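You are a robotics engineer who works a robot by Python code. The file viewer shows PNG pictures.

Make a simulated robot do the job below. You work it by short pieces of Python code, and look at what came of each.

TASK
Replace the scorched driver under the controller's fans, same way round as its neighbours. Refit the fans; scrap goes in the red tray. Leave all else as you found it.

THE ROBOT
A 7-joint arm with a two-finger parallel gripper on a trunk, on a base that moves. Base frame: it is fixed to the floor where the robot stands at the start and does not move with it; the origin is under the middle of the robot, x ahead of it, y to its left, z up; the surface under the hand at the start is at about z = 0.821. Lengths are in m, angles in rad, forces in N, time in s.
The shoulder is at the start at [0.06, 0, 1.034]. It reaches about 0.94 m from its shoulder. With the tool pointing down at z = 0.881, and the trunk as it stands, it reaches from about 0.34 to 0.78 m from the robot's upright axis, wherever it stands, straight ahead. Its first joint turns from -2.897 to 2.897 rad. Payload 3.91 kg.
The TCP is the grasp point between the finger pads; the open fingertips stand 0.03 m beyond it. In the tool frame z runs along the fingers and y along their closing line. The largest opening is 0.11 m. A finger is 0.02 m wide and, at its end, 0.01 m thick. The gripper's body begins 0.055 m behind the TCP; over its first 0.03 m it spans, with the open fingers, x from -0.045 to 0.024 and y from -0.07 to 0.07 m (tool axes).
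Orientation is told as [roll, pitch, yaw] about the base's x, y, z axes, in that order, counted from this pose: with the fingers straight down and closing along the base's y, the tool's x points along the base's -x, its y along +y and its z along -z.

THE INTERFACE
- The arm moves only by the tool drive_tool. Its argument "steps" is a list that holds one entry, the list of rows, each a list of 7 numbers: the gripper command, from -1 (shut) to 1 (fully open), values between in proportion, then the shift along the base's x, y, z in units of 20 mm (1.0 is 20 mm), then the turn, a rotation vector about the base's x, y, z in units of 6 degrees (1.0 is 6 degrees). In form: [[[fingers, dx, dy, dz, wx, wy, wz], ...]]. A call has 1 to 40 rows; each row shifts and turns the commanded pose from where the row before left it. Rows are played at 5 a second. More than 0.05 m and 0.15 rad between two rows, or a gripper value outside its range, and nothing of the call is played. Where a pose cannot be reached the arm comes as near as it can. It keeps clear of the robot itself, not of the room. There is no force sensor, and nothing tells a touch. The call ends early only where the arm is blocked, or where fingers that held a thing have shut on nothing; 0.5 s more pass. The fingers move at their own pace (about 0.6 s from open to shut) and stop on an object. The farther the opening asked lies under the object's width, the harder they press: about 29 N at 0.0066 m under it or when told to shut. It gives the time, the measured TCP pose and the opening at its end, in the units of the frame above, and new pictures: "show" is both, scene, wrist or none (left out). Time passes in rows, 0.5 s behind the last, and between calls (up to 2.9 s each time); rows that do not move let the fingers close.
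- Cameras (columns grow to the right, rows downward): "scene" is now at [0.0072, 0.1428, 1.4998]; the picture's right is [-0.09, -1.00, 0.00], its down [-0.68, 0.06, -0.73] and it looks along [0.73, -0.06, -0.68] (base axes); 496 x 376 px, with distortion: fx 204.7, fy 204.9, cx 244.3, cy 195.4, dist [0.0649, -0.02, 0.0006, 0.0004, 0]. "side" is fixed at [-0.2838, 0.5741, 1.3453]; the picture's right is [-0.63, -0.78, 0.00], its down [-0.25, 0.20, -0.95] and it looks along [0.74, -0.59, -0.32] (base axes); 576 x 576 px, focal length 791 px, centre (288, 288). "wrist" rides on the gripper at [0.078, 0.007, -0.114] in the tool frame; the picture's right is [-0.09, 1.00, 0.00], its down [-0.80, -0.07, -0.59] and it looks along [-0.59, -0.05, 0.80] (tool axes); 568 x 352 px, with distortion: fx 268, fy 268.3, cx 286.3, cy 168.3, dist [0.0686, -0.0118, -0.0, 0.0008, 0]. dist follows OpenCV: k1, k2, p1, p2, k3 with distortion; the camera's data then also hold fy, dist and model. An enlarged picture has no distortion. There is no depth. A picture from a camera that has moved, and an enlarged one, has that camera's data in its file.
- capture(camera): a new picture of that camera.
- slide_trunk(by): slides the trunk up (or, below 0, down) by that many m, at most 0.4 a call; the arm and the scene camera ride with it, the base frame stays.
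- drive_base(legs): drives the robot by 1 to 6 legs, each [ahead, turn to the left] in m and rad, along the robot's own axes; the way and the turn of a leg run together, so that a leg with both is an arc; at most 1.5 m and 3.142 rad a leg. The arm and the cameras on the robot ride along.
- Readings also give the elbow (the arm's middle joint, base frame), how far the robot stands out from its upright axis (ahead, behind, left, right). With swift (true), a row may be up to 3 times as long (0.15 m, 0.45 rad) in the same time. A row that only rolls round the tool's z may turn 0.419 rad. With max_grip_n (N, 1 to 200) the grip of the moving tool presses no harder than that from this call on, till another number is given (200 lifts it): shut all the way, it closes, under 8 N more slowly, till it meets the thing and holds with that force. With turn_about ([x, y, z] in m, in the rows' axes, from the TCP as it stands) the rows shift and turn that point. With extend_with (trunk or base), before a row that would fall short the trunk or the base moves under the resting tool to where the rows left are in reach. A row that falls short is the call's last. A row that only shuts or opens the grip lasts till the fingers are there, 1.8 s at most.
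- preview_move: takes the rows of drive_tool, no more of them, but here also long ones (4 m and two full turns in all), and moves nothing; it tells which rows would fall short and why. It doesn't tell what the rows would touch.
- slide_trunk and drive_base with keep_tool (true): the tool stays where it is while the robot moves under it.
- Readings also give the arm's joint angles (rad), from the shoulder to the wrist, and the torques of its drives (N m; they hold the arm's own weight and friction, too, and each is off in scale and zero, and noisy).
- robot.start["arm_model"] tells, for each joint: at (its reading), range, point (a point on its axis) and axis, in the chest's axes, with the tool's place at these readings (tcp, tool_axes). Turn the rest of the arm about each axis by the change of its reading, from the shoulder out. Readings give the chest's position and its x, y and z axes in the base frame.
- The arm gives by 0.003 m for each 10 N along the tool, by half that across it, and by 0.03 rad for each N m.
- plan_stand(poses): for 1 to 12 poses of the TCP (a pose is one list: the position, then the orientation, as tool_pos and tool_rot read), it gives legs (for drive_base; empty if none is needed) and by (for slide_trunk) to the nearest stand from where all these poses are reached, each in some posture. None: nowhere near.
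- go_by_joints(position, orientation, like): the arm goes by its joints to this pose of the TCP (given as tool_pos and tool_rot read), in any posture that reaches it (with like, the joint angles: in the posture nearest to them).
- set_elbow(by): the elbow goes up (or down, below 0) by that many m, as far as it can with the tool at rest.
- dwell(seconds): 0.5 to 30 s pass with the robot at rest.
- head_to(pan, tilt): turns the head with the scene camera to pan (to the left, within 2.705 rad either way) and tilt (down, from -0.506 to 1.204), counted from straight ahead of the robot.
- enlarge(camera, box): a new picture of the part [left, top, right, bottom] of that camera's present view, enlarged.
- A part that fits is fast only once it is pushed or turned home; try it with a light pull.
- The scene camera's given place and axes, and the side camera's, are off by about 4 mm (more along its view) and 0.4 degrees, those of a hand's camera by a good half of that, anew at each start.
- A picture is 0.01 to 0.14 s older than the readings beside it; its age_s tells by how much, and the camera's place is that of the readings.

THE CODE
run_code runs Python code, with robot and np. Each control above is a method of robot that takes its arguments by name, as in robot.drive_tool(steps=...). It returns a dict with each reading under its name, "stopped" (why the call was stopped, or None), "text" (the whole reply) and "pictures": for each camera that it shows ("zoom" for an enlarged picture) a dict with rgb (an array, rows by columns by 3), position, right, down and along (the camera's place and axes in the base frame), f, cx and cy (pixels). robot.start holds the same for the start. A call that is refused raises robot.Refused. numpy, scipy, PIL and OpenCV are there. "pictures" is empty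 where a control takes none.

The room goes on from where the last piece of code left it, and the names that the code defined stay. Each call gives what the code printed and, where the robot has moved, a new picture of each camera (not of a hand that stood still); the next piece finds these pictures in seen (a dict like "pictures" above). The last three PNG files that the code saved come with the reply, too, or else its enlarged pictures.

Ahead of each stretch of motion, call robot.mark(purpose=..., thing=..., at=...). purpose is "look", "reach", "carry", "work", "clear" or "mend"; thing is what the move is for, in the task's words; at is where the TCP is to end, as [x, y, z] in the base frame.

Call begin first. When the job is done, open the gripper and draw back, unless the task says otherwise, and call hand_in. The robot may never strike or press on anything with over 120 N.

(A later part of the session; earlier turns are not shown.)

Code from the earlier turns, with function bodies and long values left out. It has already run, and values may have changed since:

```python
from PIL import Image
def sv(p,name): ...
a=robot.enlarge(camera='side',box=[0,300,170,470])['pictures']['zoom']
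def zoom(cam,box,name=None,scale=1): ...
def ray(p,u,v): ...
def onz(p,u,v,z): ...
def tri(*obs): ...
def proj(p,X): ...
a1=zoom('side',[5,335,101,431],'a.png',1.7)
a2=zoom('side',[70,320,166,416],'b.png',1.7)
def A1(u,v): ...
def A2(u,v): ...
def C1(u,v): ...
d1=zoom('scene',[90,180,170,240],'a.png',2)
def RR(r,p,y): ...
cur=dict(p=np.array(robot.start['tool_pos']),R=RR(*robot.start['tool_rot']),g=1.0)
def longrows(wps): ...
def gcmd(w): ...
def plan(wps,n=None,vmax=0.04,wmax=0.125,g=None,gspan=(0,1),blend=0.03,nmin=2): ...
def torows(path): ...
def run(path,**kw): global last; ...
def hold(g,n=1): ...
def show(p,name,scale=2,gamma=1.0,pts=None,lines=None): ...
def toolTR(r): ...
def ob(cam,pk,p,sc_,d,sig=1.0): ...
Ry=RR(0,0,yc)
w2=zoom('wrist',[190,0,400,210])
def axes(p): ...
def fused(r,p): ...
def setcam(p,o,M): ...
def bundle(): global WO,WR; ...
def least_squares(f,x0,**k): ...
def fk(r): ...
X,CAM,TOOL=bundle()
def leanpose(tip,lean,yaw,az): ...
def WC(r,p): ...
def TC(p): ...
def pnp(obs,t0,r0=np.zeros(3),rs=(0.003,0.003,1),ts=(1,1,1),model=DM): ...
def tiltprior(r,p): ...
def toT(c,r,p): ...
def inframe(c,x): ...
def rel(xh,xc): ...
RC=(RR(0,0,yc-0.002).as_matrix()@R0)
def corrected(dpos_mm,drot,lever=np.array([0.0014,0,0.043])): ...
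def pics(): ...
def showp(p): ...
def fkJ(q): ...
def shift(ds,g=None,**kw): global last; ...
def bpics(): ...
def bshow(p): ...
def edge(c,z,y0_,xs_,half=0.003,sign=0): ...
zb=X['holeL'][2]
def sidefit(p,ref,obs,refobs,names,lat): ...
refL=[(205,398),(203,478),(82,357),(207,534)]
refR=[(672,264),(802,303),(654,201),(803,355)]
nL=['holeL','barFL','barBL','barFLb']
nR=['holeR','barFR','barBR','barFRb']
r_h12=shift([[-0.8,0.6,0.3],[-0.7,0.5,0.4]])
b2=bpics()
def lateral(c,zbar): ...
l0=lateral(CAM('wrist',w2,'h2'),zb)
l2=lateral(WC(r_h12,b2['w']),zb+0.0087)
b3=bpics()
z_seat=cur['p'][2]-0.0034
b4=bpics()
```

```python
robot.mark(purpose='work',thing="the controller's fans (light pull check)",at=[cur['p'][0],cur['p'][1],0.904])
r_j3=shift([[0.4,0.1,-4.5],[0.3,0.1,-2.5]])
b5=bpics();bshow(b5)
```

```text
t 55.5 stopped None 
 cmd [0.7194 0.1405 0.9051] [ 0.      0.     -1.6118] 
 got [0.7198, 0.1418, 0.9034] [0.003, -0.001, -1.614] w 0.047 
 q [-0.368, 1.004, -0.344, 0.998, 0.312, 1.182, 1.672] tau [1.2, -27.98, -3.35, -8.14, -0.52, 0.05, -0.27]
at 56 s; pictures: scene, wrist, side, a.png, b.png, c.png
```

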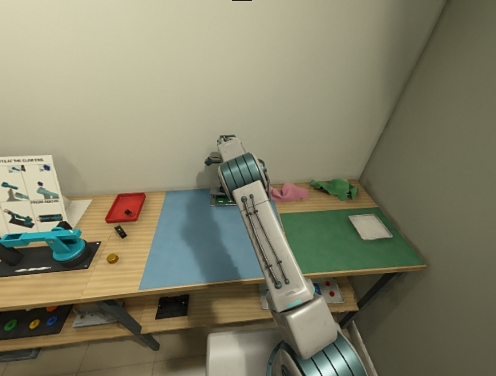

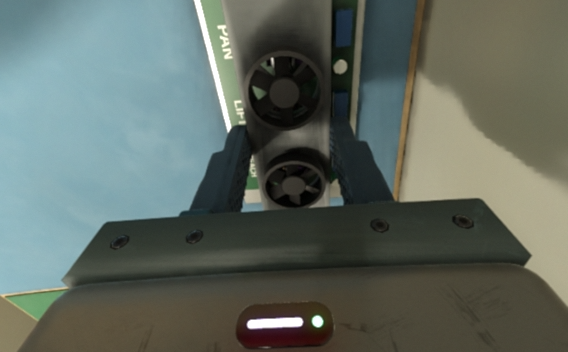

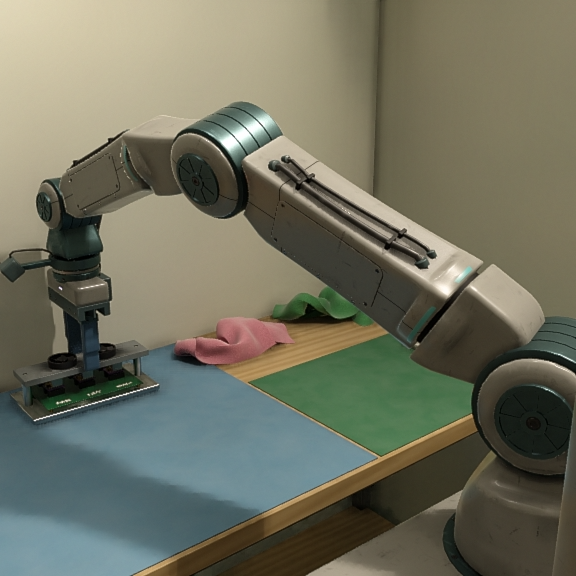

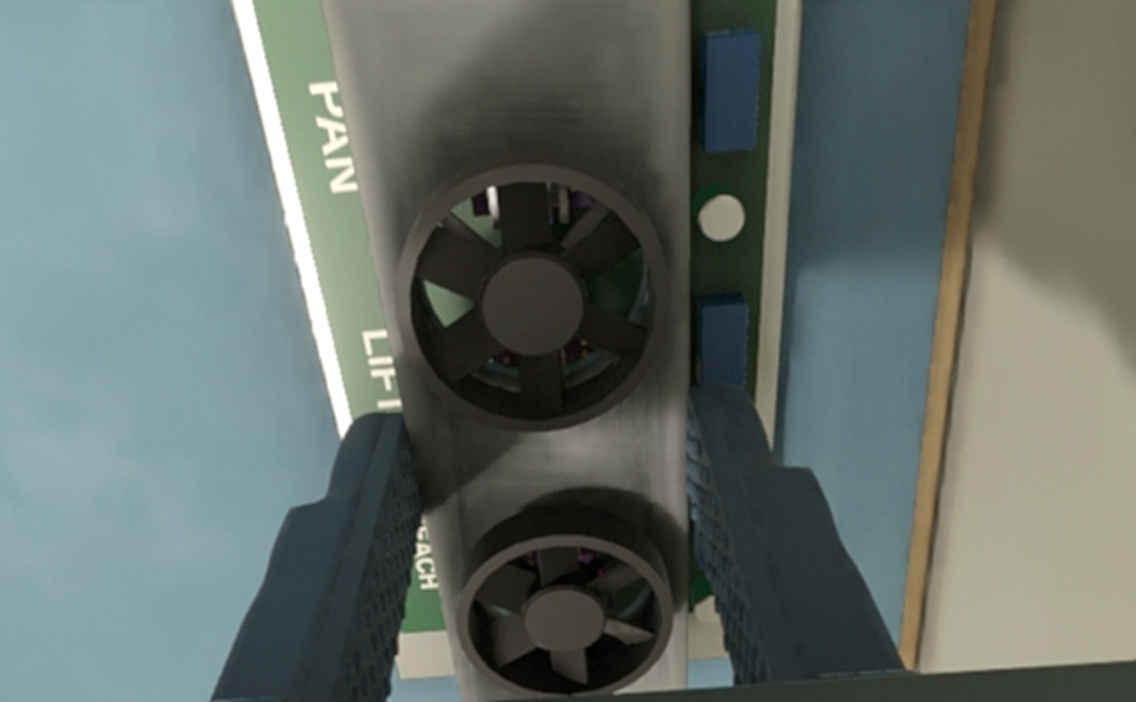

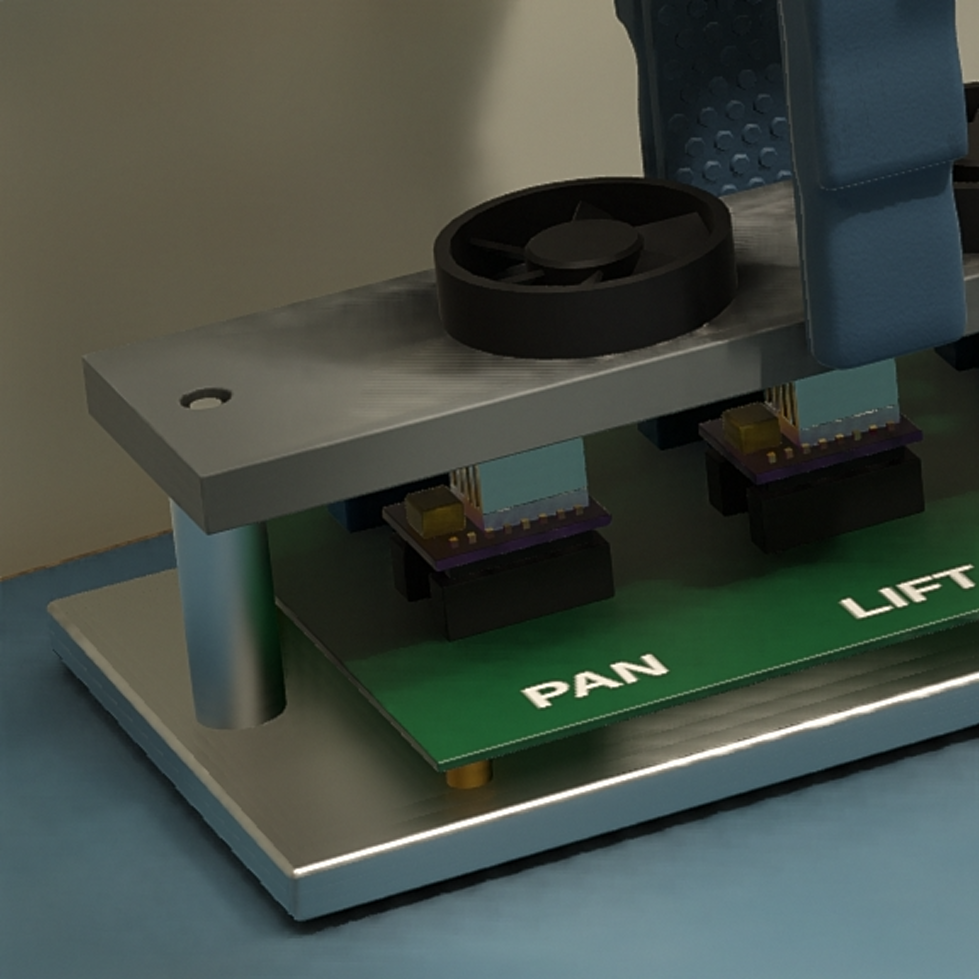

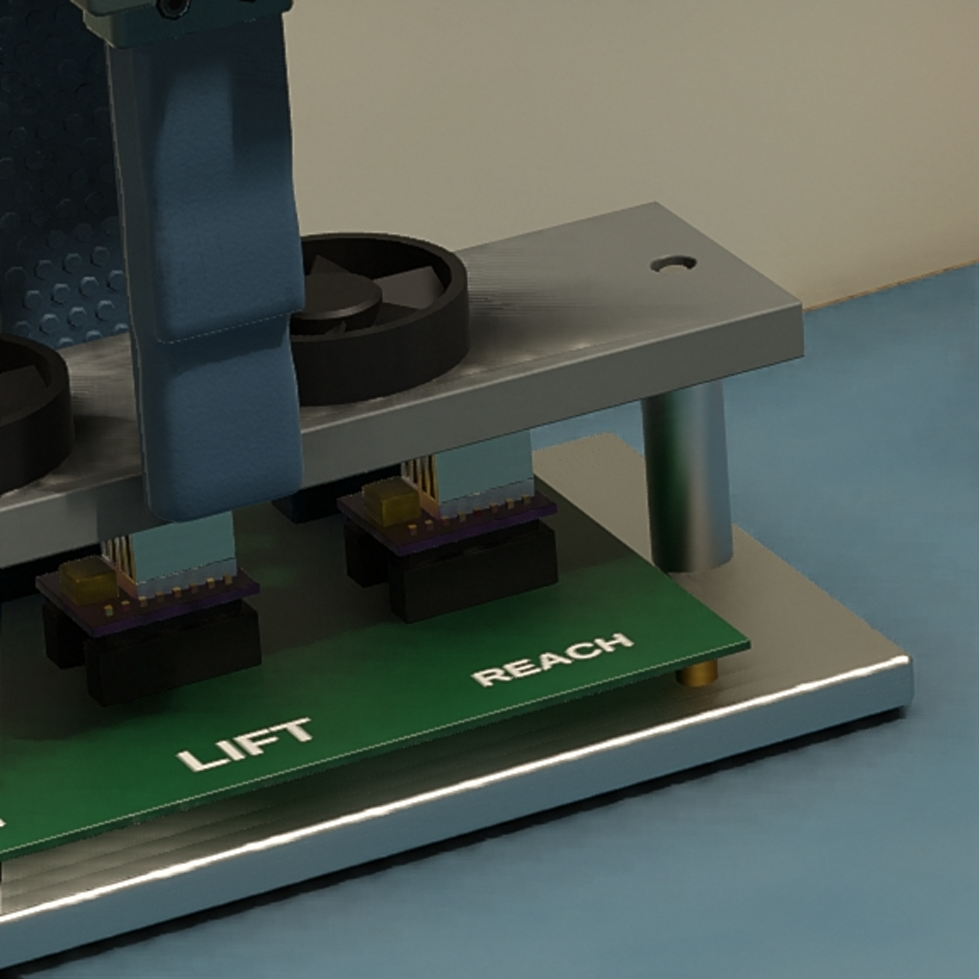

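```python
end=[0.55,0.0,1.02]
robot.mark(purpose='clear',thing="the controller's fans",at=end)
r=shift([[0.4,0,1.8]],g=gcmd(0.072))
assert r['grip_width']>0.065
r=run(plan([(cur['p']+[0,0,0.07],Ry),(end,Ry)],n=11,g=1.0,gspan=(0.3,0.7)))
f1=zoom('side',[0,300,170,470]);f2=zoom('scene',[90,180,170,240]);f3=zoom('side',[70,320,166,416])
Image.fromarray(np.hstack([show(a,None,1.3,0.75),show(f1,None,1.3,0.75)])).save('a.png')
Image.fromarray(np.hstack([show(d1,None,1.4),show(f2,None,1.4)])).save('b.png')
show(f3,'c.png',1.7,0.7)
```

```text
t 56.4 stopped None 
 cmd [0.7194 0.1409 0.9033] [ 0.      0.     -1.6118] 
 got [0.719, 0.1407, 0.9035] [0.003, -0.001, -1.616] w 0.0721 
 q [-0.368, 1.005, -0.344, 0.998, 0.312, 1.182, 1.672] tau [0.04, -25.01, -1.63, -7.0, 0.07, -0.06, -0.07]
t 58.9 stopped None 
 cmd [0.55 0.   1.02] [ 0.      0.     -1.6118] 
 got [0.5492, 0.0011, 1.0227] [0.002, 0.001, -1.613] w 0.11 
 q [-0.346, 0.391, -0.438, 1.752, 0.19, 1.038, 1.454] tau [-0.11, -14.79, -1.23, -7.41, -0.02, 0.09, 0.02] chest [-0.0006, 0.0009, 1.0345]
at 59 s; pictures: scene, wrist, side, a.png, b.png, c.png
```

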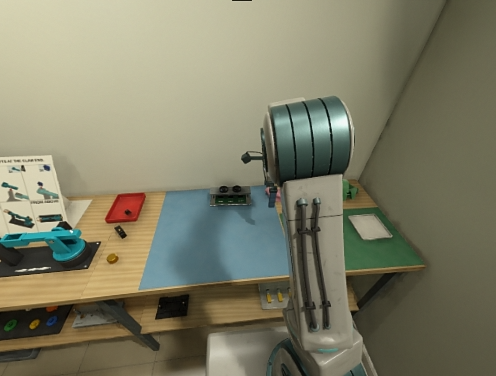

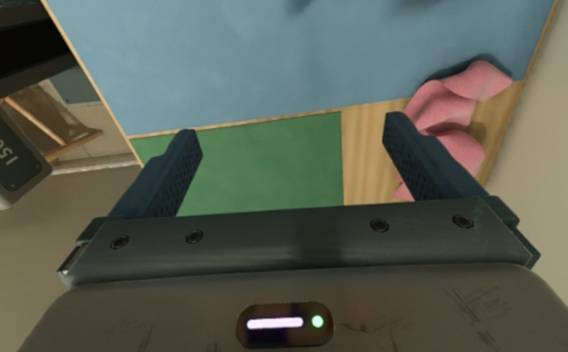

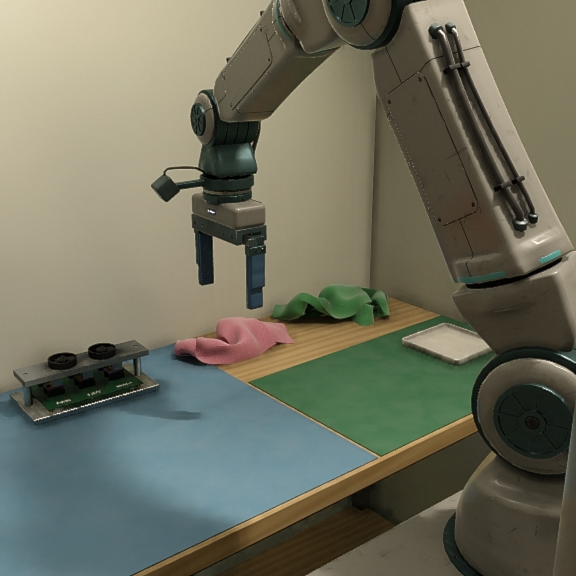

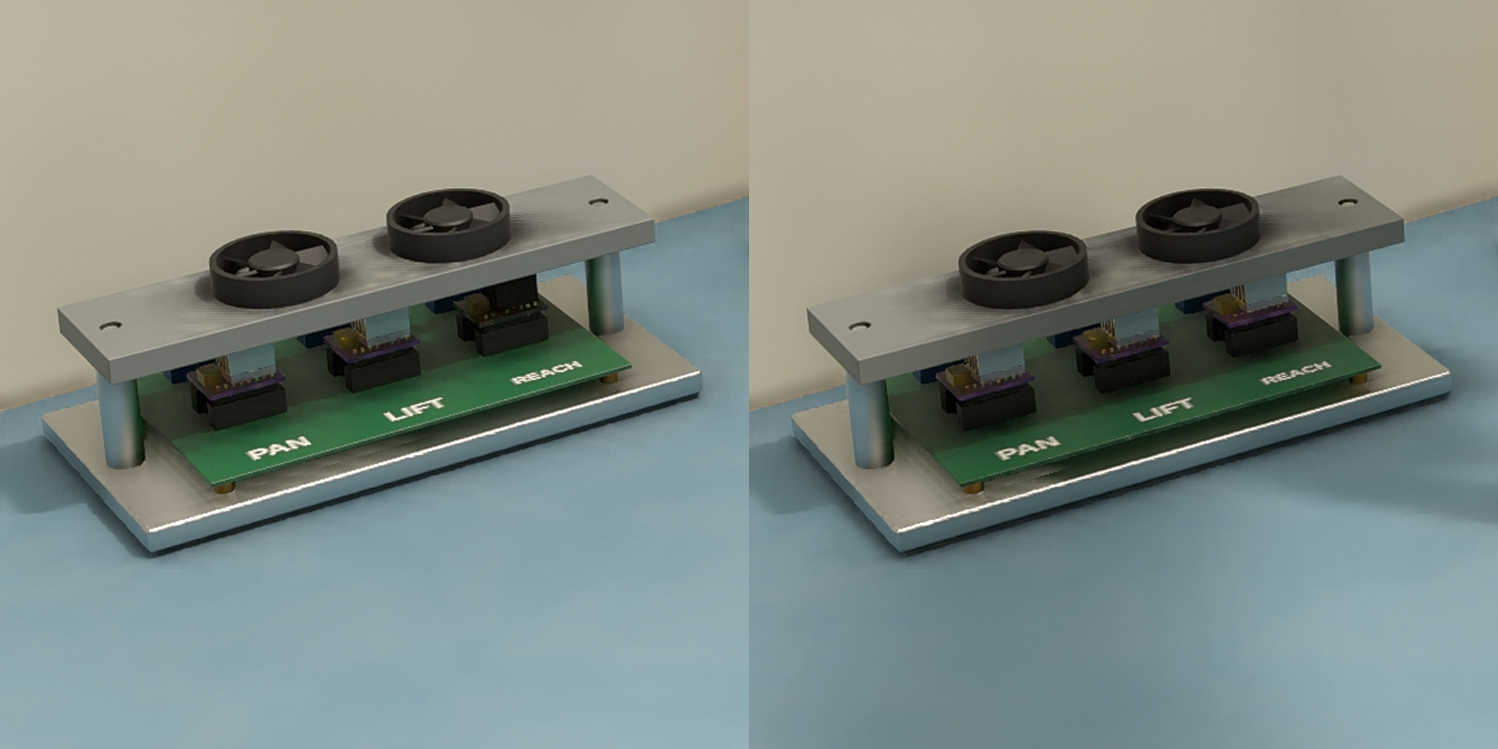

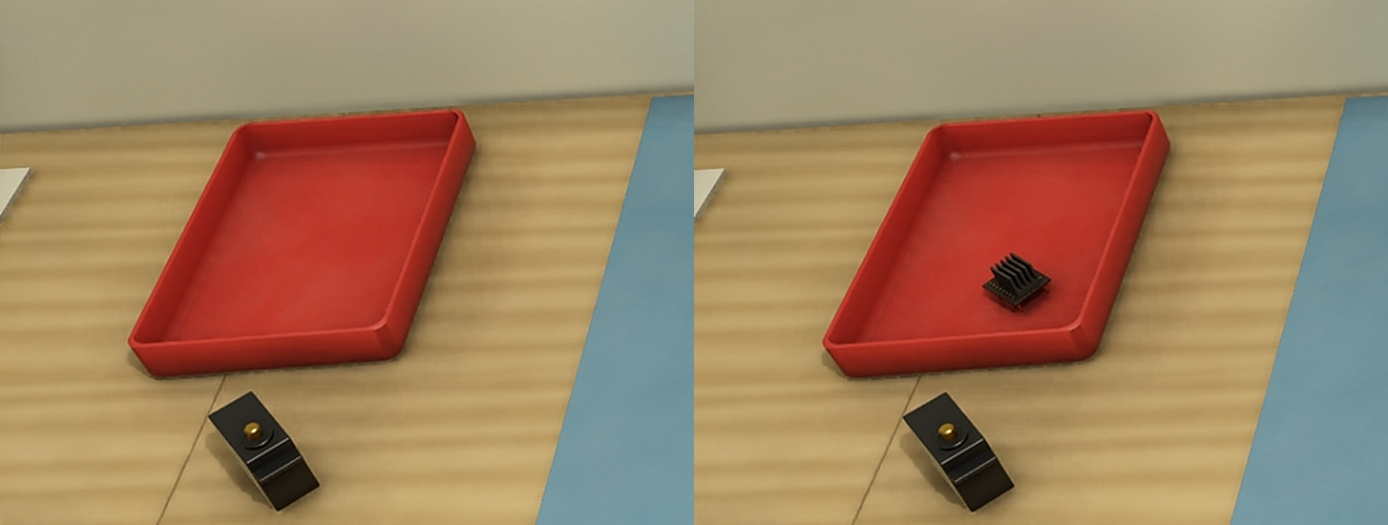

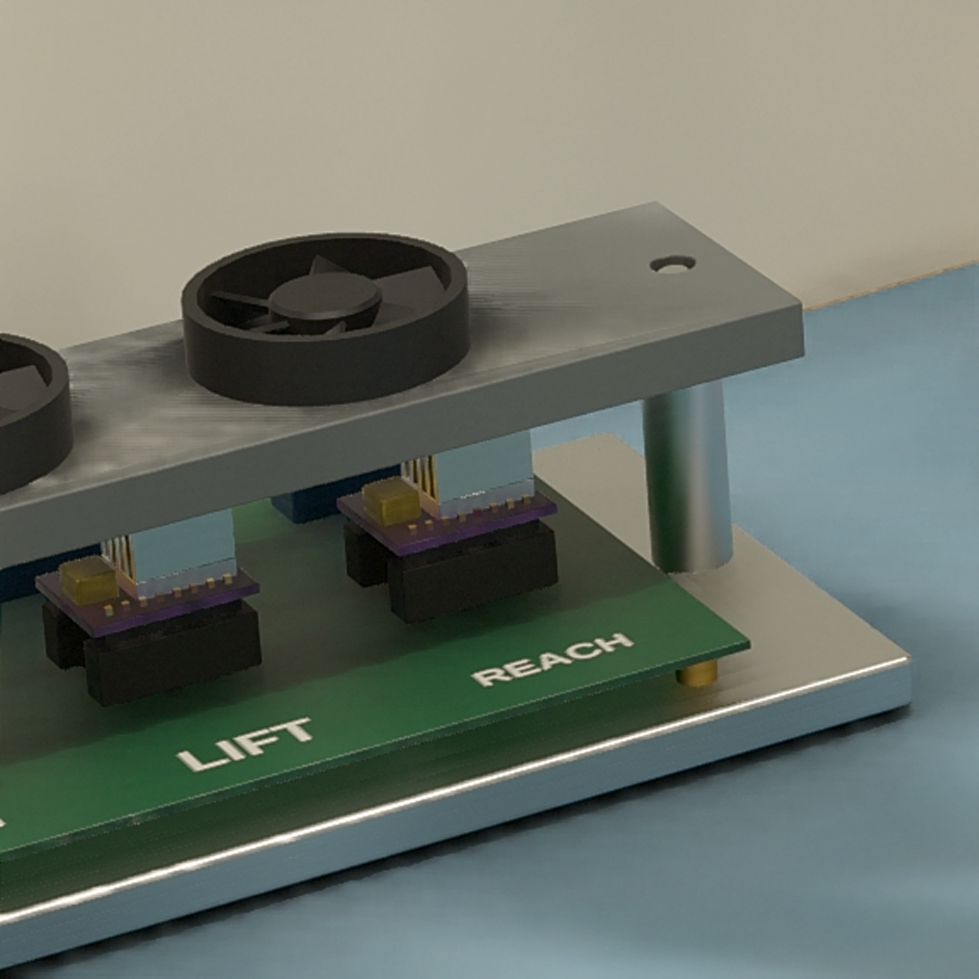

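Request:
hand_in()

```text
Handed in.
```

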